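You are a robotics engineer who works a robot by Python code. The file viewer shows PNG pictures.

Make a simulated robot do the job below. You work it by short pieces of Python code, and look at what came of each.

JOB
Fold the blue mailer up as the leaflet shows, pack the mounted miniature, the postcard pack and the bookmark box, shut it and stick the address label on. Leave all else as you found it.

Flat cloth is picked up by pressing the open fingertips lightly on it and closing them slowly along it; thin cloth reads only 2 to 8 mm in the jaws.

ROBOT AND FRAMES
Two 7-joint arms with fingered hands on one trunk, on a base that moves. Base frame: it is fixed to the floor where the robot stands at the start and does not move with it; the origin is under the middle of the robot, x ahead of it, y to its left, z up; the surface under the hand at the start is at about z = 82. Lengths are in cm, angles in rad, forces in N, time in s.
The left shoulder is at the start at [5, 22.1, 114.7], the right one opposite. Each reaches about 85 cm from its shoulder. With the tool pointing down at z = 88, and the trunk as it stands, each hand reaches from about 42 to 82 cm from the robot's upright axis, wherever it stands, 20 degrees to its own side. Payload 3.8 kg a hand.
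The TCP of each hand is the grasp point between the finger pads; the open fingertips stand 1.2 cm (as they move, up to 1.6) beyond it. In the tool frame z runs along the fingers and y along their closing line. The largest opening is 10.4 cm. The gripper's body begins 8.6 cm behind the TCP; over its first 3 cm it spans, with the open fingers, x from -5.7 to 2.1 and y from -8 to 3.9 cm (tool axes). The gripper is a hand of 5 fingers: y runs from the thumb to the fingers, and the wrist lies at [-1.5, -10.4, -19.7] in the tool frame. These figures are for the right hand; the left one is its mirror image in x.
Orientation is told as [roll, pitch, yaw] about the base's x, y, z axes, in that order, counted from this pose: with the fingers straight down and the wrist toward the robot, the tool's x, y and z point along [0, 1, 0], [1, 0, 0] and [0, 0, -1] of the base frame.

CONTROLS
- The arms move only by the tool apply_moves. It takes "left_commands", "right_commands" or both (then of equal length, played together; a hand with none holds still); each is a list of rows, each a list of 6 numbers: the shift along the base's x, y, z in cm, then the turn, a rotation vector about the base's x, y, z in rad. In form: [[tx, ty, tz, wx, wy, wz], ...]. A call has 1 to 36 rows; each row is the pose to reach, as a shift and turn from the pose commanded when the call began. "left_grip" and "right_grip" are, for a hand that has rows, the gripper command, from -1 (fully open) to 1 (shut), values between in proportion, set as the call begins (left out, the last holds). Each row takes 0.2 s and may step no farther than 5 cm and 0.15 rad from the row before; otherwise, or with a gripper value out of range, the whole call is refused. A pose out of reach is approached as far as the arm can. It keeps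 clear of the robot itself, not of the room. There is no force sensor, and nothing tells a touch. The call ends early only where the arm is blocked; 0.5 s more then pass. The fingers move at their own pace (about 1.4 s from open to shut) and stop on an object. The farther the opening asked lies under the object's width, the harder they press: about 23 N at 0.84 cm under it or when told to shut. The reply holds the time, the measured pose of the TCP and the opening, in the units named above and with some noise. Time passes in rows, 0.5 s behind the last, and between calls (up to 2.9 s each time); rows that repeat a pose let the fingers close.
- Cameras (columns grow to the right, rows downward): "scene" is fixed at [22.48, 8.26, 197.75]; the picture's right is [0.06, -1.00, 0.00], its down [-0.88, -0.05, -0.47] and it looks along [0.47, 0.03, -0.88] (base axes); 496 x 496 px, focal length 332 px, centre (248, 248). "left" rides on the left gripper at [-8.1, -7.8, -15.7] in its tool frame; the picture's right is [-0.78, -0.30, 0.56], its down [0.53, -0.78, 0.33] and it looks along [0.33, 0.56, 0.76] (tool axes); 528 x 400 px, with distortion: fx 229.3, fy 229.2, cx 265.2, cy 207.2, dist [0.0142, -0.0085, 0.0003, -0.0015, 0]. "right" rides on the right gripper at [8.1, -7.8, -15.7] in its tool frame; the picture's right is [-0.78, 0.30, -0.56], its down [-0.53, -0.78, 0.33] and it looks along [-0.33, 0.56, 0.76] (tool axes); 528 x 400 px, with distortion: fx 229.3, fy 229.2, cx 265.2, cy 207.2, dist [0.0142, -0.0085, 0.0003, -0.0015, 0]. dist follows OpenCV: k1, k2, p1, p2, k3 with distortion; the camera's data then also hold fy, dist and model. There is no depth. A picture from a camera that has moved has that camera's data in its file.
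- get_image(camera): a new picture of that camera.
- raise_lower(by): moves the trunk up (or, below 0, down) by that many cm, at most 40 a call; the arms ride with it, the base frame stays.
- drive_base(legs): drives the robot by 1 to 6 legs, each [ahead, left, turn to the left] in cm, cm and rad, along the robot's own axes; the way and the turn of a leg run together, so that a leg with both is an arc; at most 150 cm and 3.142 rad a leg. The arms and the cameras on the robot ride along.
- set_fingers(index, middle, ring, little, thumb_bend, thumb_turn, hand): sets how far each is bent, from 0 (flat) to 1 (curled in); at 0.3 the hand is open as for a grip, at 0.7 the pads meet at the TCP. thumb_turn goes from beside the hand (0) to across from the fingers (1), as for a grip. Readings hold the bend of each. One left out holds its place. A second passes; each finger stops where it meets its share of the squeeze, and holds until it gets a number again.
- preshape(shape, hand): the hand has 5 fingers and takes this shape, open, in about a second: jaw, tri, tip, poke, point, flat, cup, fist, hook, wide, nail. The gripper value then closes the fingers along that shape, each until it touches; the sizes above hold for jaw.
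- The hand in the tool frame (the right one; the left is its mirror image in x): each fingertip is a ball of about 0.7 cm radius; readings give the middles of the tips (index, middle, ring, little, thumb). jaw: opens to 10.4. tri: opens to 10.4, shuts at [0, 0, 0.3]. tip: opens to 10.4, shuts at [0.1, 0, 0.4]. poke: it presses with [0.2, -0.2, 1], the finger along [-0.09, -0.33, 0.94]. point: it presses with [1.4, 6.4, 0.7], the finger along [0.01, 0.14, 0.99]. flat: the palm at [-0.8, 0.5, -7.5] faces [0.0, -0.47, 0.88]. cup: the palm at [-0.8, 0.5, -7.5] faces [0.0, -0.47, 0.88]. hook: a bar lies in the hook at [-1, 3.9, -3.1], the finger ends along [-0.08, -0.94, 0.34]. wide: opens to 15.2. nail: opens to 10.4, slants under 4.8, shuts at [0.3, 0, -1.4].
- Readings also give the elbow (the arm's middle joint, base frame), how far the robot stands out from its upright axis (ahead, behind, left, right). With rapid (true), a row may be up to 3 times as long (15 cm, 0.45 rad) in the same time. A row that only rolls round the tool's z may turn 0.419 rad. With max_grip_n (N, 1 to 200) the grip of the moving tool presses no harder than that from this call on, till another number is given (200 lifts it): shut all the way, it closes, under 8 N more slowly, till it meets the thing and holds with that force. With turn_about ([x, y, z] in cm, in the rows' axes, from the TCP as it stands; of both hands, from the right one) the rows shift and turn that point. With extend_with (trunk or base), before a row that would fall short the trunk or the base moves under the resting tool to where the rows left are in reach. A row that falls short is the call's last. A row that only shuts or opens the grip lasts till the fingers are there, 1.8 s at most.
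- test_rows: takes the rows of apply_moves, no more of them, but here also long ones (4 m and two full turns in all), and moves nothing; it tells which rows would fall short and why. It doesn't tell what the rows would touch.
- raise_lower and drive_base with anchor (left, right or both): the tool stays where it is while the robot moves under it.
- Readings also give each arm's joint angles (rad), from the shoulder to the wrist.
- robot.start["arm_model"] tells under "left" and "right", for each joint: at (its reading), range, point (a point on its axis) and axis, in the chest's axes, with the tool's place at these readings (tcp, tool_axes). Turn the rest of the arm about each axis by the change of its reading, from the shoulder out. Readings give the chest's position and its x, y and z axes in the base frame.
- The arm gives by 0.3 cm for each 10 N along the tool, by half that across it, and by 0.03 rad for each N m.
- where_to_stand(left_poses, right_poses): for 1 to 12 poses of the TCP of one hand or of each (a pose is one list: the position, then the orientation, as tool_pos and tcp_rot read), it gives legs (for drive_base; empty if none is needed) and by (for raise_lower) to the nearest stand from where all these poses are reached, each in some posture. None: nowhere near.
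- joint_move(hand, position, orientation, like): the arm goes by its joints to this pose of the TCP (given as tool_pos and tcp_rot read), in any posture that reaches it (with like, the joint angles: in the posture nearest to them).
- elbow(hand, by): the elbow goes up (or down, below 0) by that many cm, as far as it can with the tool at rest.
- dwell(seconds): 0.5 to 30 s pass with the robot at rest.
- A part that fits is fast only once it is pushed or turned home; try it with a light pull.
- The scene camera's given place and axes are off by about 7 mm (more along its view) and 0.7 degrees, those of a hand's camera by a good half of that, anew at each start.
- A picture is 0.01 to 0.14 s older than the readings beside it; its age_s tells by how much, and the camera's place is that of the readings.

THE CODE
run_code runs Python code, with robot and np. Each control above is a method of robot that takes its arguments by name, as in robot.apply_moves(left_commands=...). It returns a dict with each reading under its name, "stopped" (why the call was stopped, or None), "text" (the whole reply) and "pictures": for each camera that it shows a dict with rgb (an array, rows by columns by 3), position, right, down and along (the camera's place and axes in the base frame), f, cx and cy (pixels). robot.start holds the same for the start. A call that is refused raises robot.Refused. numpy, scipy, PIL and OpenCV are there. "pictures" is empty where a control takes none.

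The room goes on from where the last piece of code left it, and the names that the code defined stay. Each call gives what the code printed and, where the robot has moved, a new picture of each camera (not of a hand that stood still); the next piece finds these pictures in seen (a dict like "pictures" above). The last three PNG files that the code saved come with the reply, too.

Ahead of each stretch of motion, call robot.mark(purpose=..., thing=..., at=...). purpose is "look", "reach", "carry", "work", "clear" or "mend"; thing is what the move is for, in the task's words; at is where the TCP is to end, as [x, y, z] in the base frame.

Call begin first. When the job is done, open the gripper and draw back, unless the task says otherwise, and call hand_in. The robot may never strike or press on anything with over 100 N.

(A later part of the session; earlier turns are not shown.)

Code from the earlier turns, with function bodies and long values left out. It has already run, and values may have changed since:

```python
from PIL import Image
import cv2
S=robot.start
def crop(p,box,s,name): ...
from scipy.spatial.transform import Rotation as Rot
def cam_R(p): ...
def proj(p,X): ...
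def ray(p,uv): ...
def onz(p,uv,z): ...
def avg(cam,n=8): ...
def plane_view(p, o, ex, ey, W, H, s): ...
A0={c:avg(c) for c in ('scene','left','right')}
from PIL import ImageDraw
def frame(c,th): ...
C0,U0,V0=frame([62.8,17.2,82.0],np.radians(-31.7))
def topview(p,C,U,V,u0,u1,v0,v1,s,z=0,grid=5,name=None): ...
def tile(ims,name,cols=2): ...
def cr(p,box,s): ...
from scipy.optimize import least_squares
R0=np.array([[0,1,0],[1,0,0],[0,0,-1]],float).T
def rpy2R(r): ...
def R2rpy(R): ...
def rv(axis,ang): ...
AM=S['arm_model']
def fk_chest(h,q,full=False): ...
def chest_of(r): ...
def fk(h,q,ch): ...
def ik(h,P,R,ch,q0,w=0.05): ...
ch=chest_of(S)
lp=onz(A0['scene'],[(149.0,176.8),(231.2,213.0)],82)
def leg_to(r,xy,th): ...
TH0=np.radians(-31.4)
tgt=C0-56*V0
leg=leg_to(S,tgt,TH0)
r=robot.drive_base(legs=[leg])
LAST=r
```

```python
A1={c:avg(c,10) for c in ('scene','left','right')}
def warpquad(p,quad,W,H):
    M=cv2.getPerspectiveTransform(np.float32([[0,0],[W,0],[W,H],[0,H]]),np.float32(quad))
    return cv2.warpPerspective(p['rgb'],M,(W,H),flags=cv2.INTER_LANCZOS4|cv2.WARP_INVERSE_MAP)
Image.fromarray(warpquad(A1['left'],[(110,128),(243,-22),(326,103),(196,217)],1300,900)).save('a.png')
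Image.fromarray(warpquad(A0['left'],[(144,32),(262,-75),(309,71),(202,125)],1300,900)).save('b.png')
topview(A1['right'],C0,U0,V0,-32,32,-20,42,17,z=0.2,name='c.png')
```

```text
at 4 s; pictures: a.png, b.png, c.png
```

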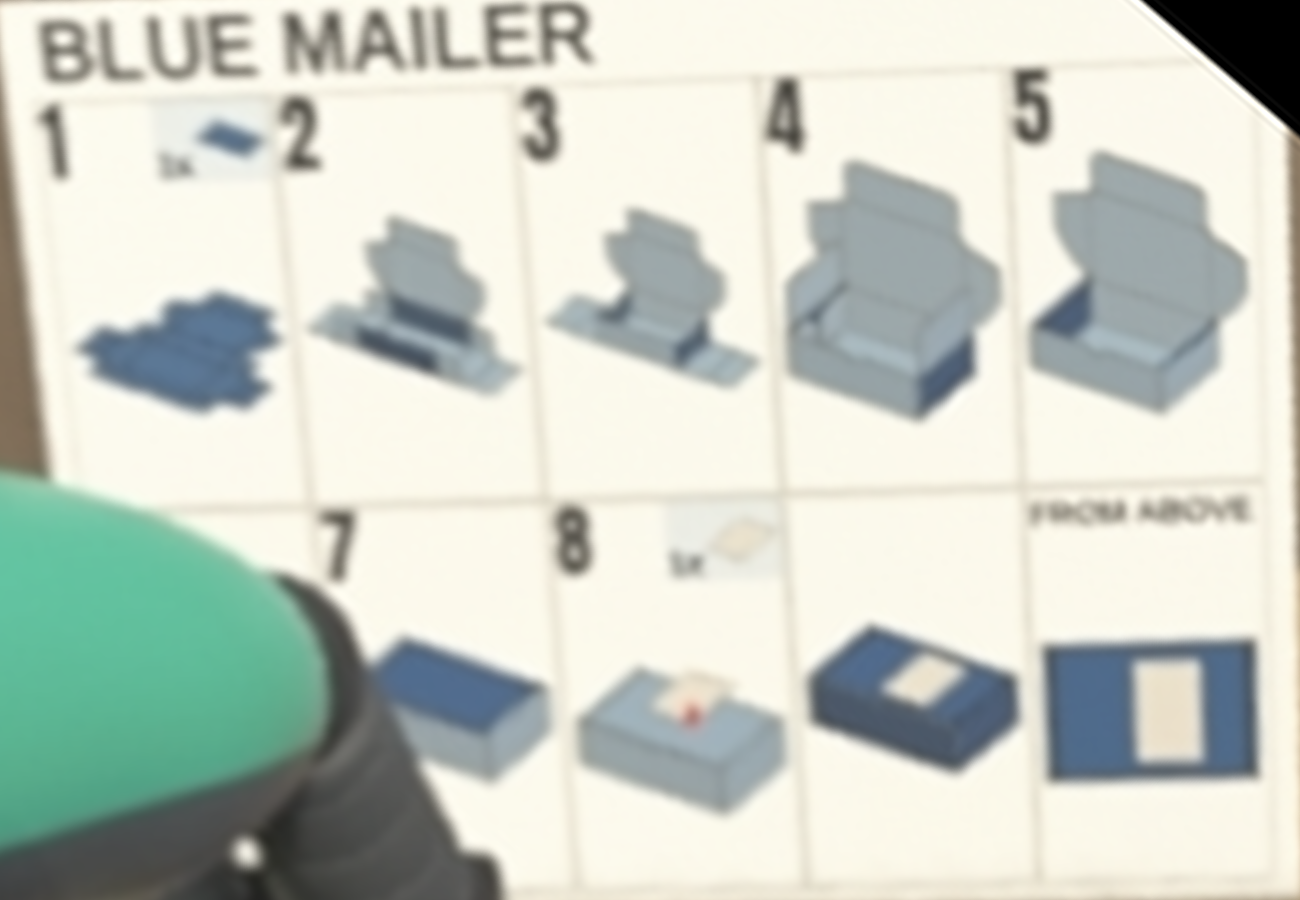

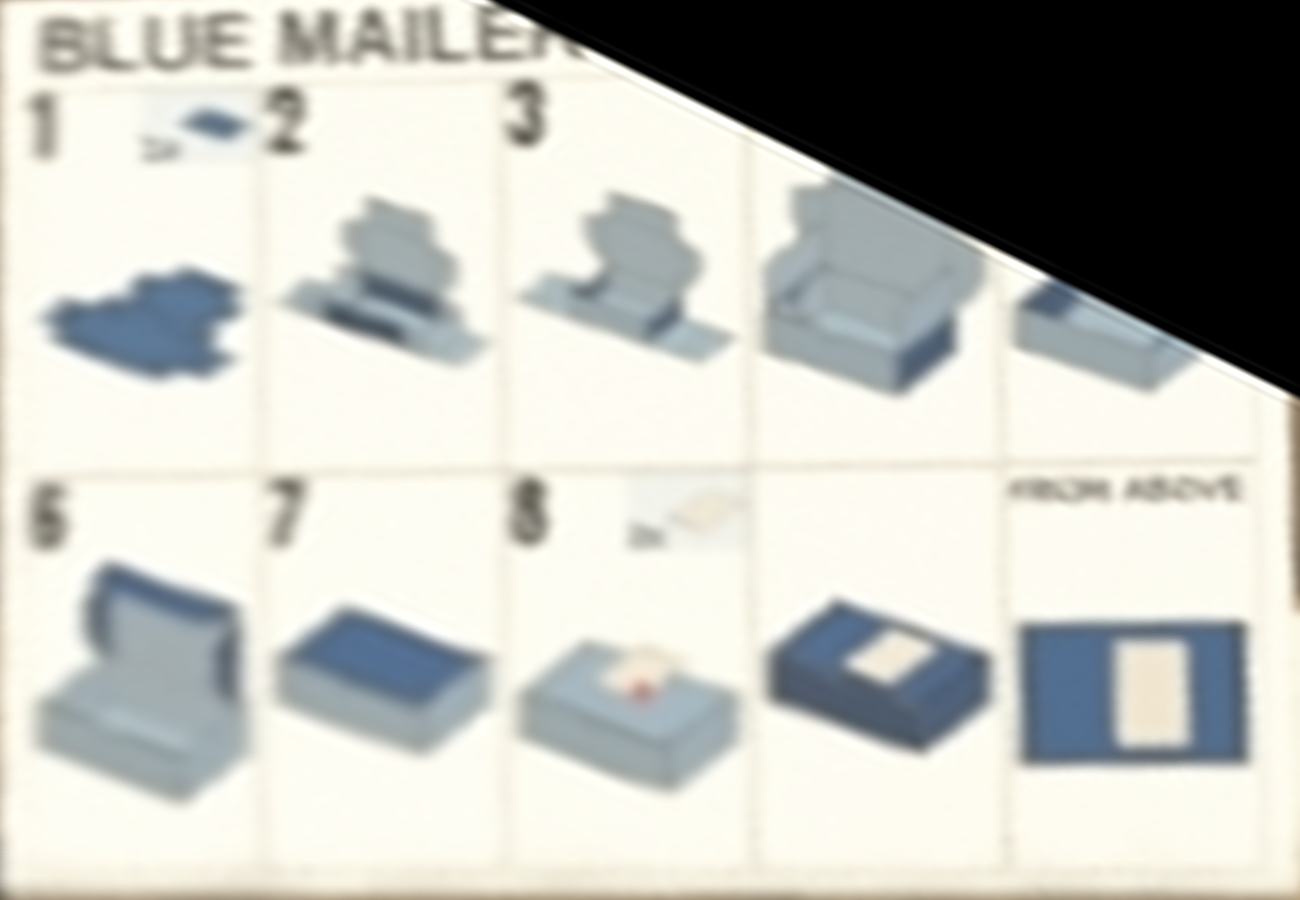

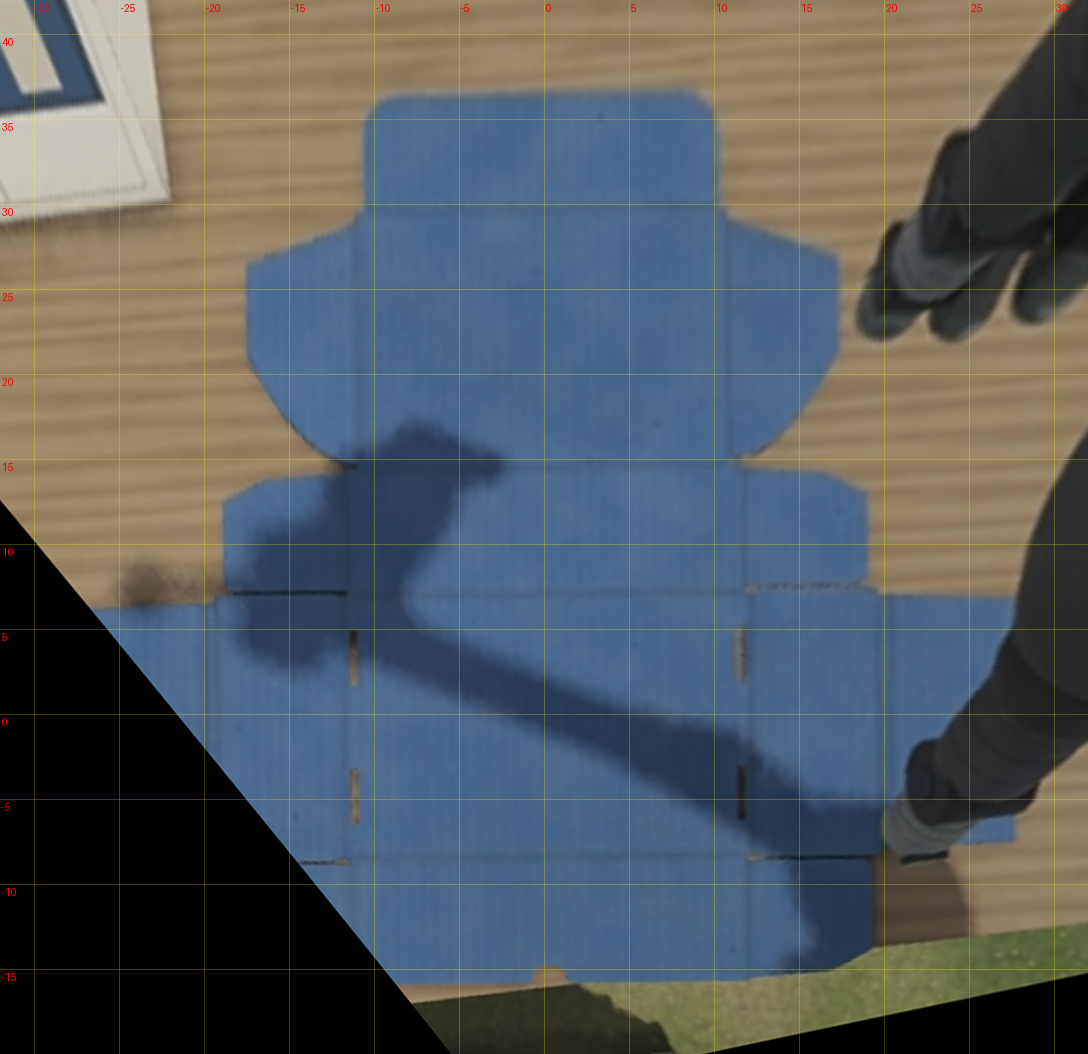

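```python
from scipy.ndimage import map_coordinates
CAL={'left':np.zeros(6),'right':np.zeros(6),'scene':np.zeros(6)}
def calib(p,cam,c=None):
    c=CAL[cam] if c is None else c
    Rc=cam_R(p); u,_,vt=np.linalg.svd(Rc); Rc=u@vt
    q=dict(p); q['position']=p['position']+c[:3]@Rc
    Rn=Rot.from_rotvec(c[3:]).as_matrix().T@Rc
    q['right'],q['down'],q['along']=Rn; return q
def blue(p):
    f=p['rgb'].astype(float); return (f[...,2]-f[...,0])/(f[...,2]+f[...,0]+10)
G0=dict(fw=15.2,eu=19.05,iu=27.5,iv0=7.45,iv1=7.2,tv=37.2,tu=10.45,wu=17.4,wv0=29.6,wv1=27.4,ev0=15.05,ev1=14.7,t=0.25)
def flat_edges(g):
    E=[]
    for s in (1,-1):
        def e(a,b,n,m=6): 
            for k in np.linspace(0.12,0.88,m):
                P=np.array(a)*(1-k)+np.array(b)*k; d=np.array(b)-np.array(a); d=d/np.linalg.norm(d); nn=np.array([d[1],-d[0]]); nn*=np.sign(nn@np.array(n))
                E.append([s*P[0],P[1],s*nn[0],nn[1]])
        e((1.5,-g['fw']),(11.5,-g['fw']),(0,-1),8)
        for f in (1,-1):
            e((g['eu'],f*9),(g['eu'],f*13),(1,0),4)
            e((13.5,f*(g['ev0']-0.12)),(16.5,f*g['ev1']),(0,f),3)
            e((20.5,f*g['iv0']),(27.3,f*g['iv1']),(0,f),6)
        e((g['iu'],-2),(g['iu'],2),(1,0),5)
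        e((0,g['tv']),(8.3,g['tv']),(0,1),7)
        e((g['tu'],30.8),(g['tu'],35),(1,0),4)
        e((g['wu'],22.2),(g['wu'],27),(1,0),5)
        e((11,g['wv0']),(17.4,g['wv1']),(0,1),5)
    return np.array(E)
def edge3d(E,pose,g,cam):
    C,U,V=frame([pose[0],pose[1],pose[2]],pose[3])
    P=C+E[:,:1]*U+E[:,1:2]*V; N=E[:,2:3]*U+E[:,3:4]*V
    top=((cam-P)*N).sum(1)<0
    P=P+np.outer(top,[0,0,g['t']]); return P,N
def find_edges(p,P,N,rng=7):
    Bm=blue(p); uv=proj(p,P); T=np.cross(N,[0,0,1]); t=proj(p,P+0.1*T)-uv; t/=np.linalg.norm(t,axis=1)[:,None]+1e-9
    n=np.c_[t[:,1],-t[:,0]]; n*=np.sign(((proj(p,P+0.1*N)-uv)*n).sum(1))[:,None]
    out=[]; ss=np.arange(-rng,rng+.01,0.25); H,W=Bm.shape
    for i in range(len(P)):
        if not(8<uv[i,0]<W-8 and 8<uv[i,1]<H-8): continue
        pr=np.mean([map_coordinates(Bm,[uv[i,1]+ss*n[i,1]+k*t[i,1],uv[i,0]+ss*n[i,0]+k*t[i,0]],order=1) for k in(-1,0,1)],0)
        a,b=pr[:6].mean(),pr[-6:].mean()
        if a<0.15 or b>-0.08: continue
        m=(a+b)/2; k=np.where((pr[:-1]>m)&(pr[1:]<=m))[0]
        if len(k)!=1: continue
        k=k[0]; s=ss[k]+0.25*(pr[k]-m)/(pr[k]-pr[k+1]); out.append([i,*(uv[i]+s*n[i]),*n[i]])
    return np.array(out)
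VIEWS=[('scene',A0['scene']),('scene',A1['scene']),('left',A0['left']),('left',A1['left']),('right',A0['right']),('right',A1['right'])]
keys=list(G0); pose0=np.array([62.5,17.3,82.0,np.radians(-31.3)])
def bundle(VIEWS,x,rngs=(9,5,4),zprior=(82,0.5),extra=None):
    nv=len(VIEWS)
    def unpack(x):
        return x[:4],dict(zip(keys,x[4:4+len(keys)])),dict(zip(('left','right','scene'),x[4+len(keys):22+len(keys)].reshape(3,6))),x[22+len(keys):].reshape(nv,6)
    for rng in rngs:
        pose,g,cal,dv=unpack(x); E=flat_edges(g); obs=[]
        for j,(c,p) in enumerate(VIEWS):
            q=calib(p,c,cal[c]+dv[j]); P,N=edge3d(E,pose,g,q['position']); obs.append(find_edges(q,P,N,rng if c!='scene' else min(rng,5)))
        def f(x,split=False):
            pose,g,cal,dv=unpack(x); E=flat_edges(g); res=[]
            for j,((c,p),o) in enumerate(zip(VIEWS,obs)):
                if len(o)==0: res.append(np.zeros(0)); continue
                q=calib(p,c,cal[c]+dv[j]); P,N=edge3d(E[o[:,0].astype(int)],pose,g,q['position'])
                res.append(((proj(q,P)-o[:,1:3])*o[:,3:5]).sum(1)/0.5)
            if split: return res
            pr=[cal['left']/([.25]*3+[.005]*3),cal['right']/([.25]*3+[.005]*3),cal['scene']/([.45,.45,.9]+[.008]*3),[(pose[2]-zprior[0])/zprior[1],(g['t']-.25)/.1]]
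            for j,(c,p) in enumerate(VIEWS): pr.append(dv[j]/(([.06]*3+[.0015]*3) if c!='scene' else [1e-3]*3+[1e-5]*3))
            if extra: pr.append(extra(cal))
            return np.concatenate(res+pr)
        s=least_squares(f,x,loss='soft_l1',x_scale='jac',max_nfev=30); x=s.x
    print([ (len(r_),round(float(np.std(r_)*.5),2)) for r_ in f(x,True) if len(r_)])
    return x,unpack(x)
x=np.r_[pose0,[G0[k] for k in keys],np.zeros(18+6*len(VIEWS))]
XB,(pose,g,cal,dv)=bundle(VIEWS,x)
np.set_printoptions(precision=3,suppress=True,linewidth=150)
print(pose,np.degrees(pose[3]),{k:round(v,2) for k,v in g.items()},cal)
```

```text
[(114, 0.1), (116, 0.08), (71, 0.1), (52, 0.07), (83, 0.13), (90, 0.08)]
[62.711 17.655 81.901 -0.54 ] -30.961435606793952 {'fw': np.float64(15.25), 'eu': np.float64(19.07), 'iu': np.float64(27.55), 'iv0': np.float64(7.48), 'iv1': np.float64(7.2), 'tv': np.float64(37.3), 'tu': np.float64(10.48), 'wu': np.float64(17.51), 'wv0': np.float64(29.8), 'wv1': np.float64(27.45), 'ev0': np.float64(15.03), 'ev1': np.float64(14.7), 't': np.float64(0.11)} {'left': array([ 0.084,  0.068, -0.223,  0.004,  0.006, -0.007]), 'right': array([-0.141, -0.454,  0.026,  0.   , -0.005,  0.   ]), 'scene': array([-0.237,  0.024,  0.25 , -0.001, -0.001, -0.002])}
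at 4 s; pictures: none, as the robot has not moved
```

```python
CAL.update({k:v.copy() for k,v in cal.items()})
C0,U0,V0=frame([pose[0],pose[1],pose[2]],pose[3]); TH0=pose[3]
def tips_world(r,h): return np.array(r[h+'_tool_pos'])+np.array(r[h+'_fingertips'])@rpy2R(r[h+'_tcp_rot']).T
def overlay(p,box,s,pts=None,balls=None,lines=None,col=(255,0,0)):
    im=cr(p,box,s); d=ImageDraw.Draw(im)
    f=lambda X:(proj(p,X)+0.5-box[:2])*s
    if balls is not None:
        for b in balls:
            dv_=b-p['position']; dv_/=np.linalg.norm(dv_); e1=np.cross(dv_,[.3,.5,.8]); e1/=np.linalg.norm(e1); e2=np.cross(dv_,e1)
            a=np.linspace(0,2*np.pi,25)[:,None]; q=f(b+0.7*(np.cos(a)*e1+np.sin(a)*e2)); d.line([tuple(k) for k in q],fill=col)
    if pts is not None:
        for q in f(pts): d.ellipse([q[0]-2,q[1]-2,q[0]+2,q[1]+2],fill=col)
    if lines is not None:
        for L in lines:
            L=np.array(L); L=np.concatenate([np.linspace(L[i],L[i+1],6) for i in range(len(L)-1)]); q=f(L)
            for i in range(len(q)-1):
                if abs(q[i:i+2]).max()<9000: d.line([tuple(q[i]),tuple(q[i+1])],fill=col)
    return im
ims=[]
for h,boxes in (('right',[(260,165,340,235),(215,285,295,355)]),('left',[(200,160,280,230),(245,280,325,350)])):
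    q=calib(A1[h],h)
    for b in boxes: ims.append(overlay(q,np.array(b),7,balls=tips_world(r,h)))
tile(ims,'a.png')
topview(calib(A0['right'],'right'),C0,U0,V0,8,30,-17,17,36,z=0.15,grid=1,name='b.png')
topview(calib(A1['left'],'left'),C0,U0,V0,-30,-8,-17,17,36,z=0.15,grid=1,name='c.png')
```

```text
at 4 s; pictures: a.png, b.png, c.png
```

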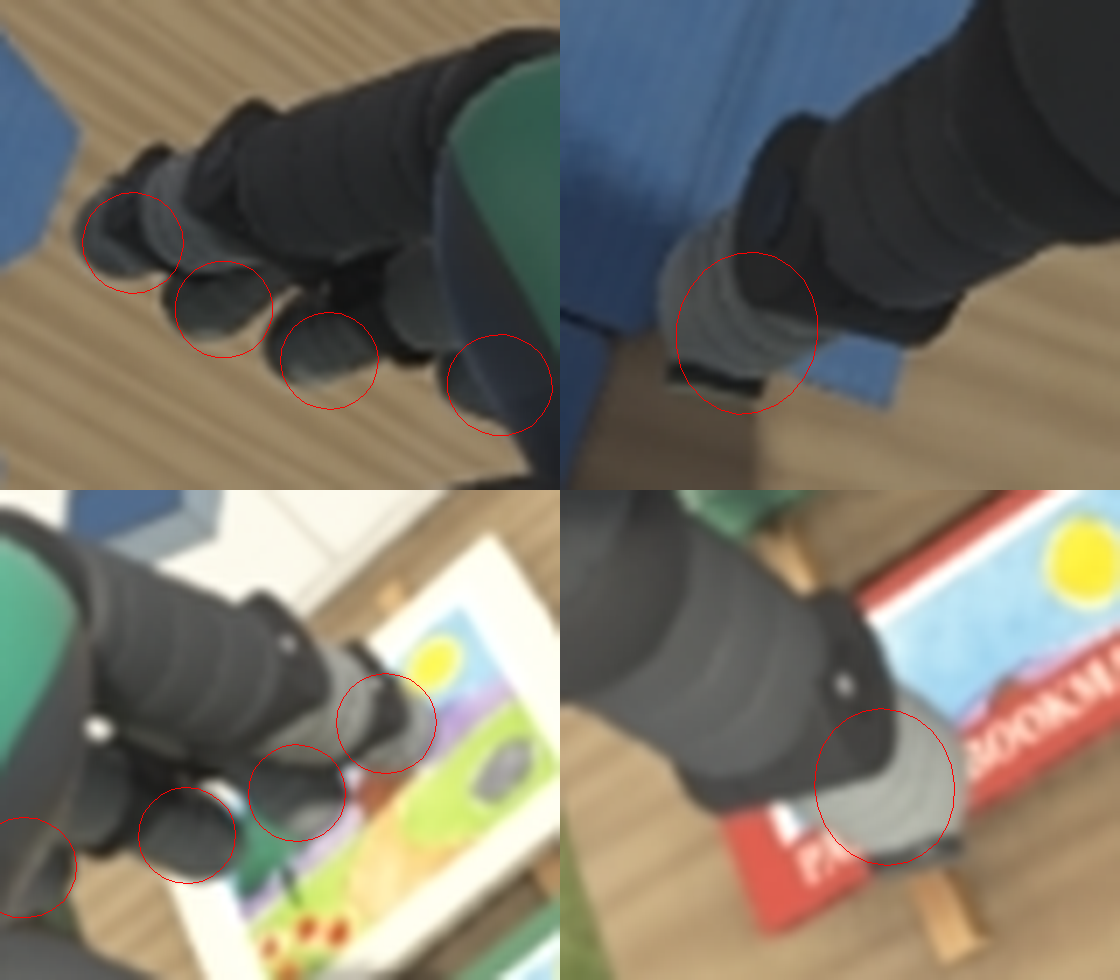

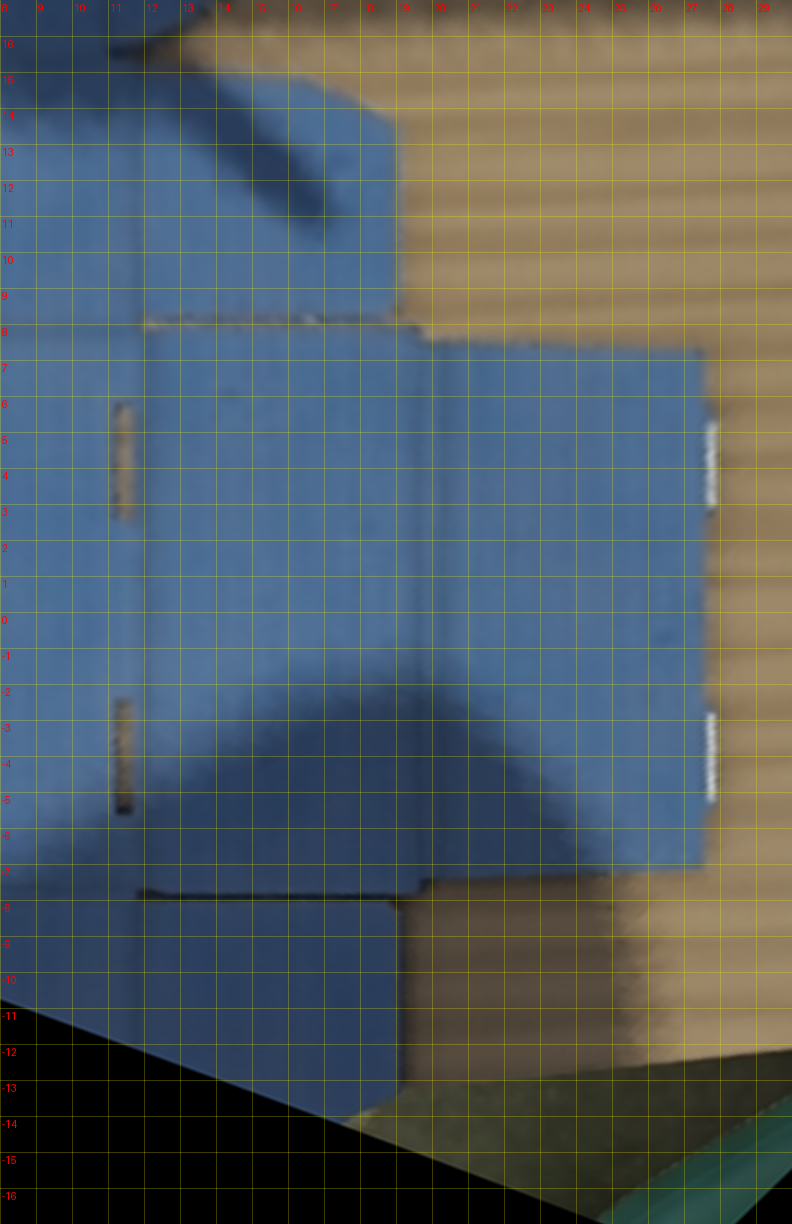

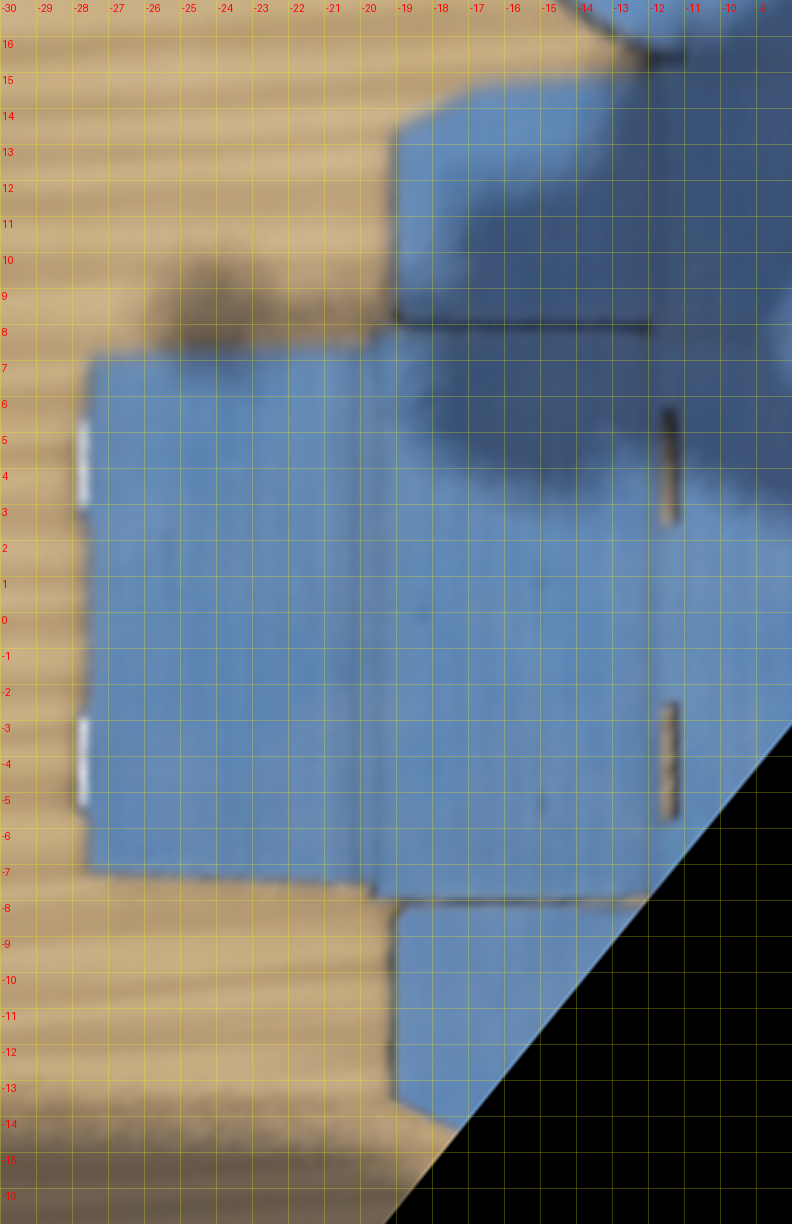

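```python
r1=LAST
fo=[('right',0,(260+124/7-.5,165+228/7-.5)),('right',2,(260+316/7-.5,165+337/7-.5)),('right',4,(215+172/7-.5,285+316/7-.5)),
    ('left',0,(200+386/7-.5,160+232/7-.5)),('left',2,(200+187/7-.5,160+342/7-.5)),('left',4,(245+330/7-.5,280+295/7-.5))]
def extra(cal): return np.concatenate([(proj(calib(A1[h],h,cal[h]),tips_world(r1,h)[i])[0]-uv)/0.7 for h,i,uv in fo])
XB,(pose,g,cal,dv)=bundle(VIEWS,XB,extra=extra)
print(pose,np.degrees(pose[3]),{k:round(float(v),2) for k,v in g.items()},cal,extra(cal)*.7,dv,sep='\n')
CAL.update({k:v.copy() for k,v in cal.items()})
C0,U0,V0=frame([pose[0],pose[1],pose[2]],pose[3]); TH0=pose[3]
q=calib(A1['left'],'left'); Rt=rpy2R(r1['left_tcp_rot']); Pt=np.array(r1['left_tool_pos'])
for nm,uv,xx in (('PIP',(240.4,181.5),-1.7),('DIP',(253.1,187.4),-1.45),('thIP',(285.2,307.4),-0.9)):
    o=Rt.T@(q['position']-Pt); d=Rt.T@ray(q,uv)[0]; print(nm,o+d*(xx-o[0])/d[0])
def toB(X): 
    X=np.array(X)-C0; return np.stack([X@U0,X@V0,X[...,2]],-1)
q=calib(A1['right'],'right')
print(toB(onz(q,[(0,327),(60,338),(260,374),(340,391)],C0[2])))
tile([cr(A1['scene'],(190,260,280,350),6),cr(A1['scene'],(40,180,150,260),5),cr(A0['scene'],(280,270,380,360),6),cr(A0['scene'],(85,275,185,365),6)],'a.png')
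crop(A1['left'],(0,150,340,400),3.5,'b.png')
```

```text
[(114, 0.09), (116, 0.08), (71, 0.11), (52, 0.07), (83, 0.13), (90, 0.1)]
[62.667 17.54  81.779 -0.541]
-30.986932339280866
{'fw': 15.3, 'eu': 19.14, 'iu': 27.65, 'iv0': 7.5, 'iv1': 7.22, 'tv': 37.42, 'tu': 10.52, 'wu': 17.57, 'wv0': 29.91, 'wv1': 27.56, 'ev0': 15.08, 'ev1': 14.75, 't': 0.09}
{'left': array([ 0.018,  0.108, -0.184,  0.005,  0.009, -0.007]), 'right': array([ 0.013, -0.259,  0.066,  0.   , -0.005,  0.001]), 'scene': array([-0.126,  0.023, -0.051, -0.001, -0.   , -0.002])}
[-0.181  0.143  0.536  1.485  0.143 -0.262  0.138 -0.067  0.046  0.247 -0.321 -0.117]
[[ 0.    -0.     0.     0.     0.    -0.   ]
 [-0.     0.    -0.    -0.    -0.    -0.   ]
 [ 0.026  0.024 -0.043  0.     0.001 -0.   ]
 [-0.006 -0.017  0.017  0.    -0.    -0.   ]
 [-0.041  0.002 -0.01  -0.001 -0.002 -0.   ]
 [ 0.002 -0.06   0.003  0.001  0.     0.   ]]
PIP [-1.7    4.079 -3.818]
DIP [-1.45   4.983 -1.402]
thIP [-0.9   -5.266 -1.783]
[[ -8.332 -16.348   0.   ]
 [ -2.187 -15.594   0.   ]
 [ 29.167 -11.974   0.   ]
 [ 50.681  -9.917   0.   ]]
at 4 s; pictures: a.png, b.png
```

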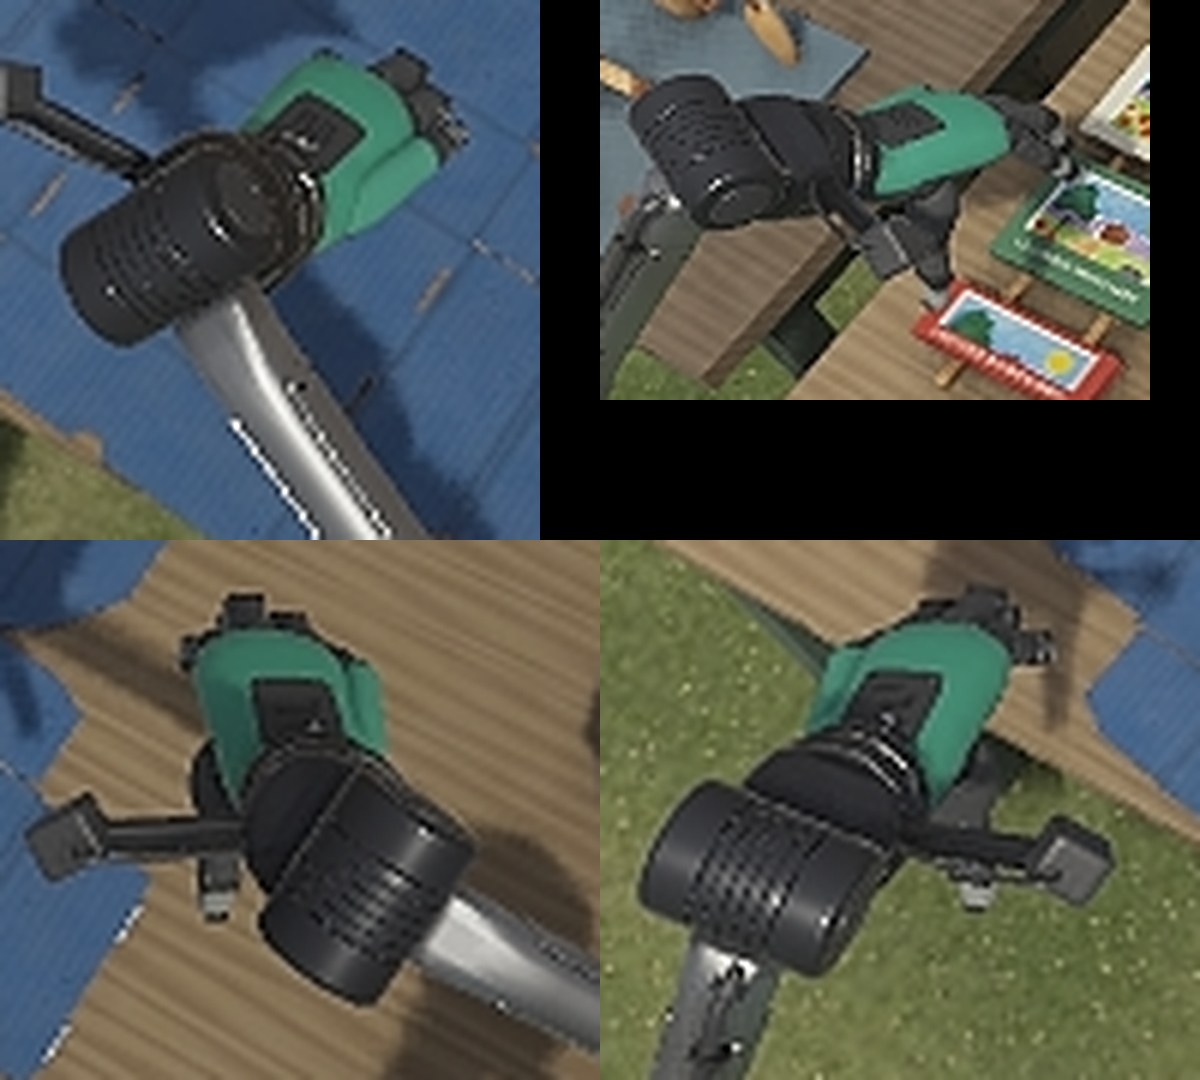

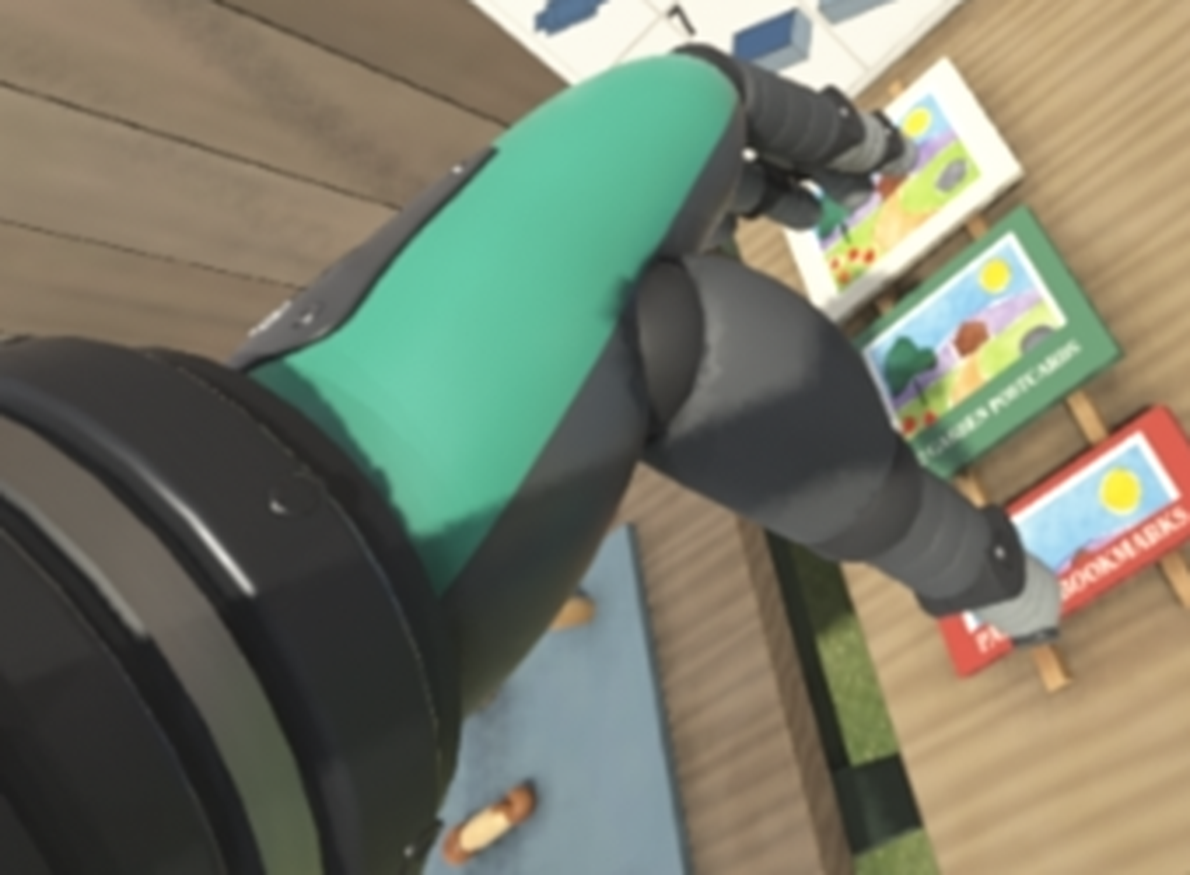

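```python
from scipy.ndimage import gaussian_filter1d
from scipy.signal import find_peaks
def prof(p,u0,u1,v0,v1,axis):
    im=plane_view(p,C0+U0*u0+V0*v0+[0,0,.15],U0,V0,u1-u0,v1-v0,40).astype(float).sum(2)
    pr=np.log(im.mean(0 if axis=='u' else 1)); d=gaussian_filter1d(pr,20)-gaussian_filter1d(pr,3)
    k,_=find_peaks(d,height=0.018); return ((u0 if axis=='u' else v0)+k/40).round(2),d[k].round(3)
for nm,p in (('R1',calib(A1['right'],'right')),('R0',calib(A0['right'],'right')),('L0',calib(A0['left'],'left'))):
    print(nm,'v',prof(p,-3,2,-14,36,'v')[0]); print(' u side',prof(p,-26,26,-1.5,2,'u')[0]); print(' u ear',prof(p,-17,17,-13,-9,'u')[0],prof(p,-17,17,9,11,'u')[0],' wing',prof(p,-16,16,23,27,'u')[0])
a_,b_=11.97,7.75
def mir(P): return [(-x,y) for x,y in P]
def flipv(P): return [(x,-y) for x,y in P]
ear=[(11.72,8.1),(18.7,8.1),(19.14,8.55),(19.14,13.5),(16.9,14.7),(11.72,15.15)]
wing=[(11.0,15.4),(12.3,15.7),(13.8,16.7),(15.2,18.1),(16.5,19.9),(17.55,21.9),(17.55,27.55),(11.0,29.9)]
outer=[(a_,-7.85),(19.65,-7.85),(19.65,7.85),(a_,7.85)]; ridge=[(19.65,-7.52),(20.35,-7.52),(20.35,7.52),(19.65,7.52)]
inner=[(20.35,-7.5),(27.65,-7.22),(27.65,7.22),(20.35,7.5)]
PAN={'base':(None,None,None,[(-a_,-b_),(a_,-b_),(a_,b_),(-a_,b_)]),
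 'F':('base',(0,-b_),(-1,0),[(-11.72,-b_),(11.72,-b_),(11.72,-15.3),(-11.72,-15.3)]),
 'B':('base',(0,b_),(1,0),[(-11.72,b_),(11.72,b_),(11.72,15.2),(-11.72,15.2)]),
 'L':('B',(0,15.2),(1,0),[(-11,15.2),(11,15.2),(11,30.4),(-11,30.4)]),
 'T':('L',(0,30.4),(1,0),[(-10.52,30.4),(10.52,30.4),(10.52,35.7),(10.0,36.9),(8.8,37.42),(-8.8,37.42),(-10.0,36.9),(-10.52,35.7)])}
for s,n,m in((1,'r',lambda P:P),(-1,'l',mir)):
    PAN['EF'+n]=('F',(s*11.72,0),(0,-s),m(flipv(ear))); PAN['EB'+n]=('B',(s*11.72,0),(0,-s),m(ear))
    PAN['W'+n]=('L',(s*11,0),(0,-s),m(wing)); PAN['O'+n]=('base',(s*a_,0),(0,-s),m(outer))
    PAN['G'+n]=('O'+n,(s*19.65,0),(0,-s),m(ridge)); PAN['I'+n]=('G'+n,(s*20.35,0),(0,-s),m(inner))
BOX={'x':C0[0],'y':C0[1],'z':C0[2]+0.09,'th':TH0,'rx':0.,'ry':0.}; ANG={k:0. for k in PAN if k!='base'}
def Bmat(box=None):
    box=box or BOX; _,u,v=frame([0,0,0],box['th']); return np.array([u,v,[0,0,1]]).T
def W(p,box=None):
    box=box or BOX; return np.array(p,float)@Bmat(box).T+[box['x'],box['y'],box['z']]
def toB(X,box=None):
    box=box or BOX; return (np.array(X,float)-[box['x'],box['y'],box['z']])@Bmat(box)
def panel_T(ang,box=None):
    box=box or BOX
    T={'base':(Rot.from_rotvec([np.radians(box['rx']),np.radians(box['ry']),0]).as_matrix(),np.zeros(3))}
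    for k,(par,hp,hd,poly) in PAN.items():
        if par is None: continue
        Rp,tp=T[par]; h=np.r_[hp,0]; Rk=rv(np.r_[hd,0],np.radians(ang[k])); T[k]=(Rp@Rk,Rp@(h-Rk@h)+tp)
    return T
def polysB(ang=None,box=None):
    T=panel_T(ang or ANG,box); return {k:np.c_[np.array(PAN[k][3]),np.zeros(len(PAN[k][3]))]@T[k][0].T+T[k][1] for k in PAN}
def polys(ang=None,box=None): return {k:W(v,box) for k,v in polysB(ang,box).items()}
def pt_poly(P,poly):
    n=np.cross(poly[1]-poly[0],poly[2]-poly[1]); n/=np.linalg.norm(n); d=(P-poly[0])@n; ins=np.ones(len(P),bool); best=np.full(len(P),1e9)
    for i in range(len(poly)):
        a,b=poly[i],poly[(i+1)%len(poly)]; e=b-a; t=np.clip((P-a)@e/(e@e),0,1); best=np.minimum(best,np.linalg.norm(P-a-t[:,None]*e,axis=1)); ins&=(np.cross(e,P-a)@n>=0)
    return np.where(ins,abs(d),best)
MCP=np.array([[1.4,2.3,-8.0],[-0.7,2.6,-7.85],[-2.8,2.3,-8.0],[-4.7,1.4,-8.5]]); THB=np.array([0.8,-4.6,-9.6])
JAW=np.array([[0.66,5.83,0.3],[-1.1,5.87,0.42],[-2.8,5.95,-0.03],[-4.32,5.72,-1.88],[0.02,-5.9,0.2]])
SHUT=np.array([[0.6,0.7,0.4],[-1.1,0.7,0.4],[-2.7,0.8,0],[-4.2,1,-1.2],[0,-0.8,0.3]])
def jaw(op): return SHUT+(JAW-SHUT)*op/10.4
def hand_spheres(h,P,R,tips):
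    # tips in right-hand convention
    L=[]
    def seg(a,b,ra,rb,nm,n=5):
        for k in np.linspace(0,1,n): L.append((np.array(a)*(1-k)+np.array(b)*k,ra*(1-k)+rb*k,nm))
    for i,nm in enumerate(('index','middle','ring','little')):
        d=tips[i]-MCP[i]; l=np.linalg.norm(d); nrm=np.array([0,d[2],-d[1]])/np.hypot(d[1],d[2]); bul=np.sqrt(max(0,(8.9 if i<3 else 8.0)**2-l*l))/2*0.85
        mid=(tips[i]+MCP[i])/2+nrm*bul; seg(MCP[i],mid,1.15,1.0,nm); seg(mid,tips[i],1.0,0.7,nm,6)
    d=tips[4]-THB; l=np.linalg.norm(d); nrm=-np.array([0,d[2],-d[1]])/np.hypot(d[1],d[2]); mid=(tips[4]+THB)/2+nrm*np.sqrt(max(0,10.0**2-l*l))/2*.7
    seg(THB,mid,1.9,1.3,'thumb'); seg(mid,tips[4],1.3,0.7,'thumb',6)
    for xx in(0.6,-1.6,-4.0): seg([xx,1.2,-8.9],[-1.5+(xx+1.5)*.6,-5.2,-12.4],1.8,2.2,'palm')
    seg([-1.5,-6.8,-14.9],[-1.5,-10.4,-19.7],3.9,5.0,'wrist',3); seg([1.5,-7.5,-15.7],[8.2,-8.2,-16.3],0.9,0.9,'cam',4); L.append((np.array([8.45,-8.4,-16.5]),2.2,'cam'))
    X=np.array([l[0] for l in L]); 
    if h=='left': X=X*[-1,1,1]
    return P+X@R.T,np.array([l[1] for l in L]),[l[2] for l in L]
def clearance(h,P,R,tips,ang=None,box=None,thr=1.0):
    X,rad,nm=hand_spheres(h,P,R,tips); out={}
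    for k,poly in polys(ang,box).items():
        d=pt_poly(X,poly)-rad-0.08
        for i in np.where(d<thr)[0]: out[(k,nm[i])]=round(float(min(out.get((k,nm[i]),9),d[i])),2)
    d=X[:,2]-rad-(BOX['z']-0.09)
    for i in np.where(d<thr)[0]: out[('tbl',nm[i])]=round(float(min(out.get(('tbl',nm[i]),9),d[i])),2)
    return out
def hh(l,r):
    a,ra,na=hand_spheres('left',*l); b,rb,nb=hand_spheres('right',*r); D=np.linalg.norm(a[:,None]-b[None],axis=2)-ra[:,None]-rb[None]; i,j=np.unravel_index(D.argmin(),D.shape); return round(float(D[i,j]),1),na[i],nb[j]
def ori(yaw,pitch=0,lean=0,side=0,box=None):
    y0=np.array([-np.sin(np.radians(yaw)),np.cos(np.radians(yaw)),0]); p=np.radians(pitch); w=np.array([0,0,1.])
    z=-w*np.cos(p)+y0*np.sin(p); y=y0*np.cos(p)+w*np.sin(p); M=np.array([np.cross(y,z),y,z]).T
    return Bmat(box)@rv([0,1,0],np.radians(side))@rv([1,0,0],np.radians(lean))@M
def draw_model(p,box_,s,ang=None,box=None,only=None,hands=None):
    L=[np.r_[v,v[:1]] for k,v in polys(ang,box).items() if only is None or k in only]
    return overlay(p,np.array(box_),s,lines=L,col=(255,255,0))
def draw_hand(im,p,box_,s,h,P,R,tips):
    X,rad,nm=hand_spheres(h,P,R,tips); d=ImageDraw.Draw(im); uv=(proj(p,X)+.5-box_[:2])*s; rr=rad/np.linalg.norm(X-p['position'],axis=1)*p['f']*s
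    for (x_,y_),r_ in zip(uv,rr):
        if abs(x_)<5000: d.ellipse([x_-r_,y_-r_,x_+r_,y_+r_],outline=(255,0,0))
    return im
ims=[]
for A,rr,h,bx in((A1,r1,'left',(40,170,150,270)),(A0,S,'right',(270,265,380,365)),(A0,S,'left',(80,265,190,365)),(A1,r1,'right',(175,250,285,350))):
    q=calib(A['scene'],'scene'); ims.append(draw_hand(draw_model(q,bx,5),q,np.array(bx),5,h,np.array(rr[h+'_tool_pos']),rpy2R(rr[h+'_tcp_rot']),JAW))
tile(ims,'a.png')
```

```text
R1 v [-7.92  0.47  1.55  2.18  7.57 15.08 30.25]
code11:6: RuntimeWarning: divide by zero encountered in log
  pr=np.log(im.mean(0 if axis=='u' else 1)); d=gaussian_filter1d(pr,20)-gaussian_filter1d(pr,3)
code11:6: RuntimeWarning: invalid value encountered in subtract
  pr=np.log(im.mean(0 if axis=='u' else 1)); d=gaussian_filter1d(pr,20)-gaussian_filter1d(pr,3)
 u side [-11.92   2.     3.57  12.12  19.62  20.38  22.28]
 u ear [11.85 15.4  16.12] [-16.27 -11.65  -7.9   11.82]  wing [-10.9   11.05]
R0 v [ 7.85 15.35 30.58]
 u side [-25.42 -20.18 -19.48 -11.95  12.15  19.67  20.4 ]
 u ear [ 6.05 11.85] [-11.68  11.85  16.55]  wing [-10.95   8.07  10.38  11.    12.45  12.98]
L0 v [-7.82  7.7  15.2  30.4 ]
 u side [-20.45 -12.18  11.95]
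 u ear [-11.82   4.57] [-11.88   1.77  11.68]  wing [-11.08   7.95  10.9   12.42  12.98]
at 4 s; pictures: a.png
```

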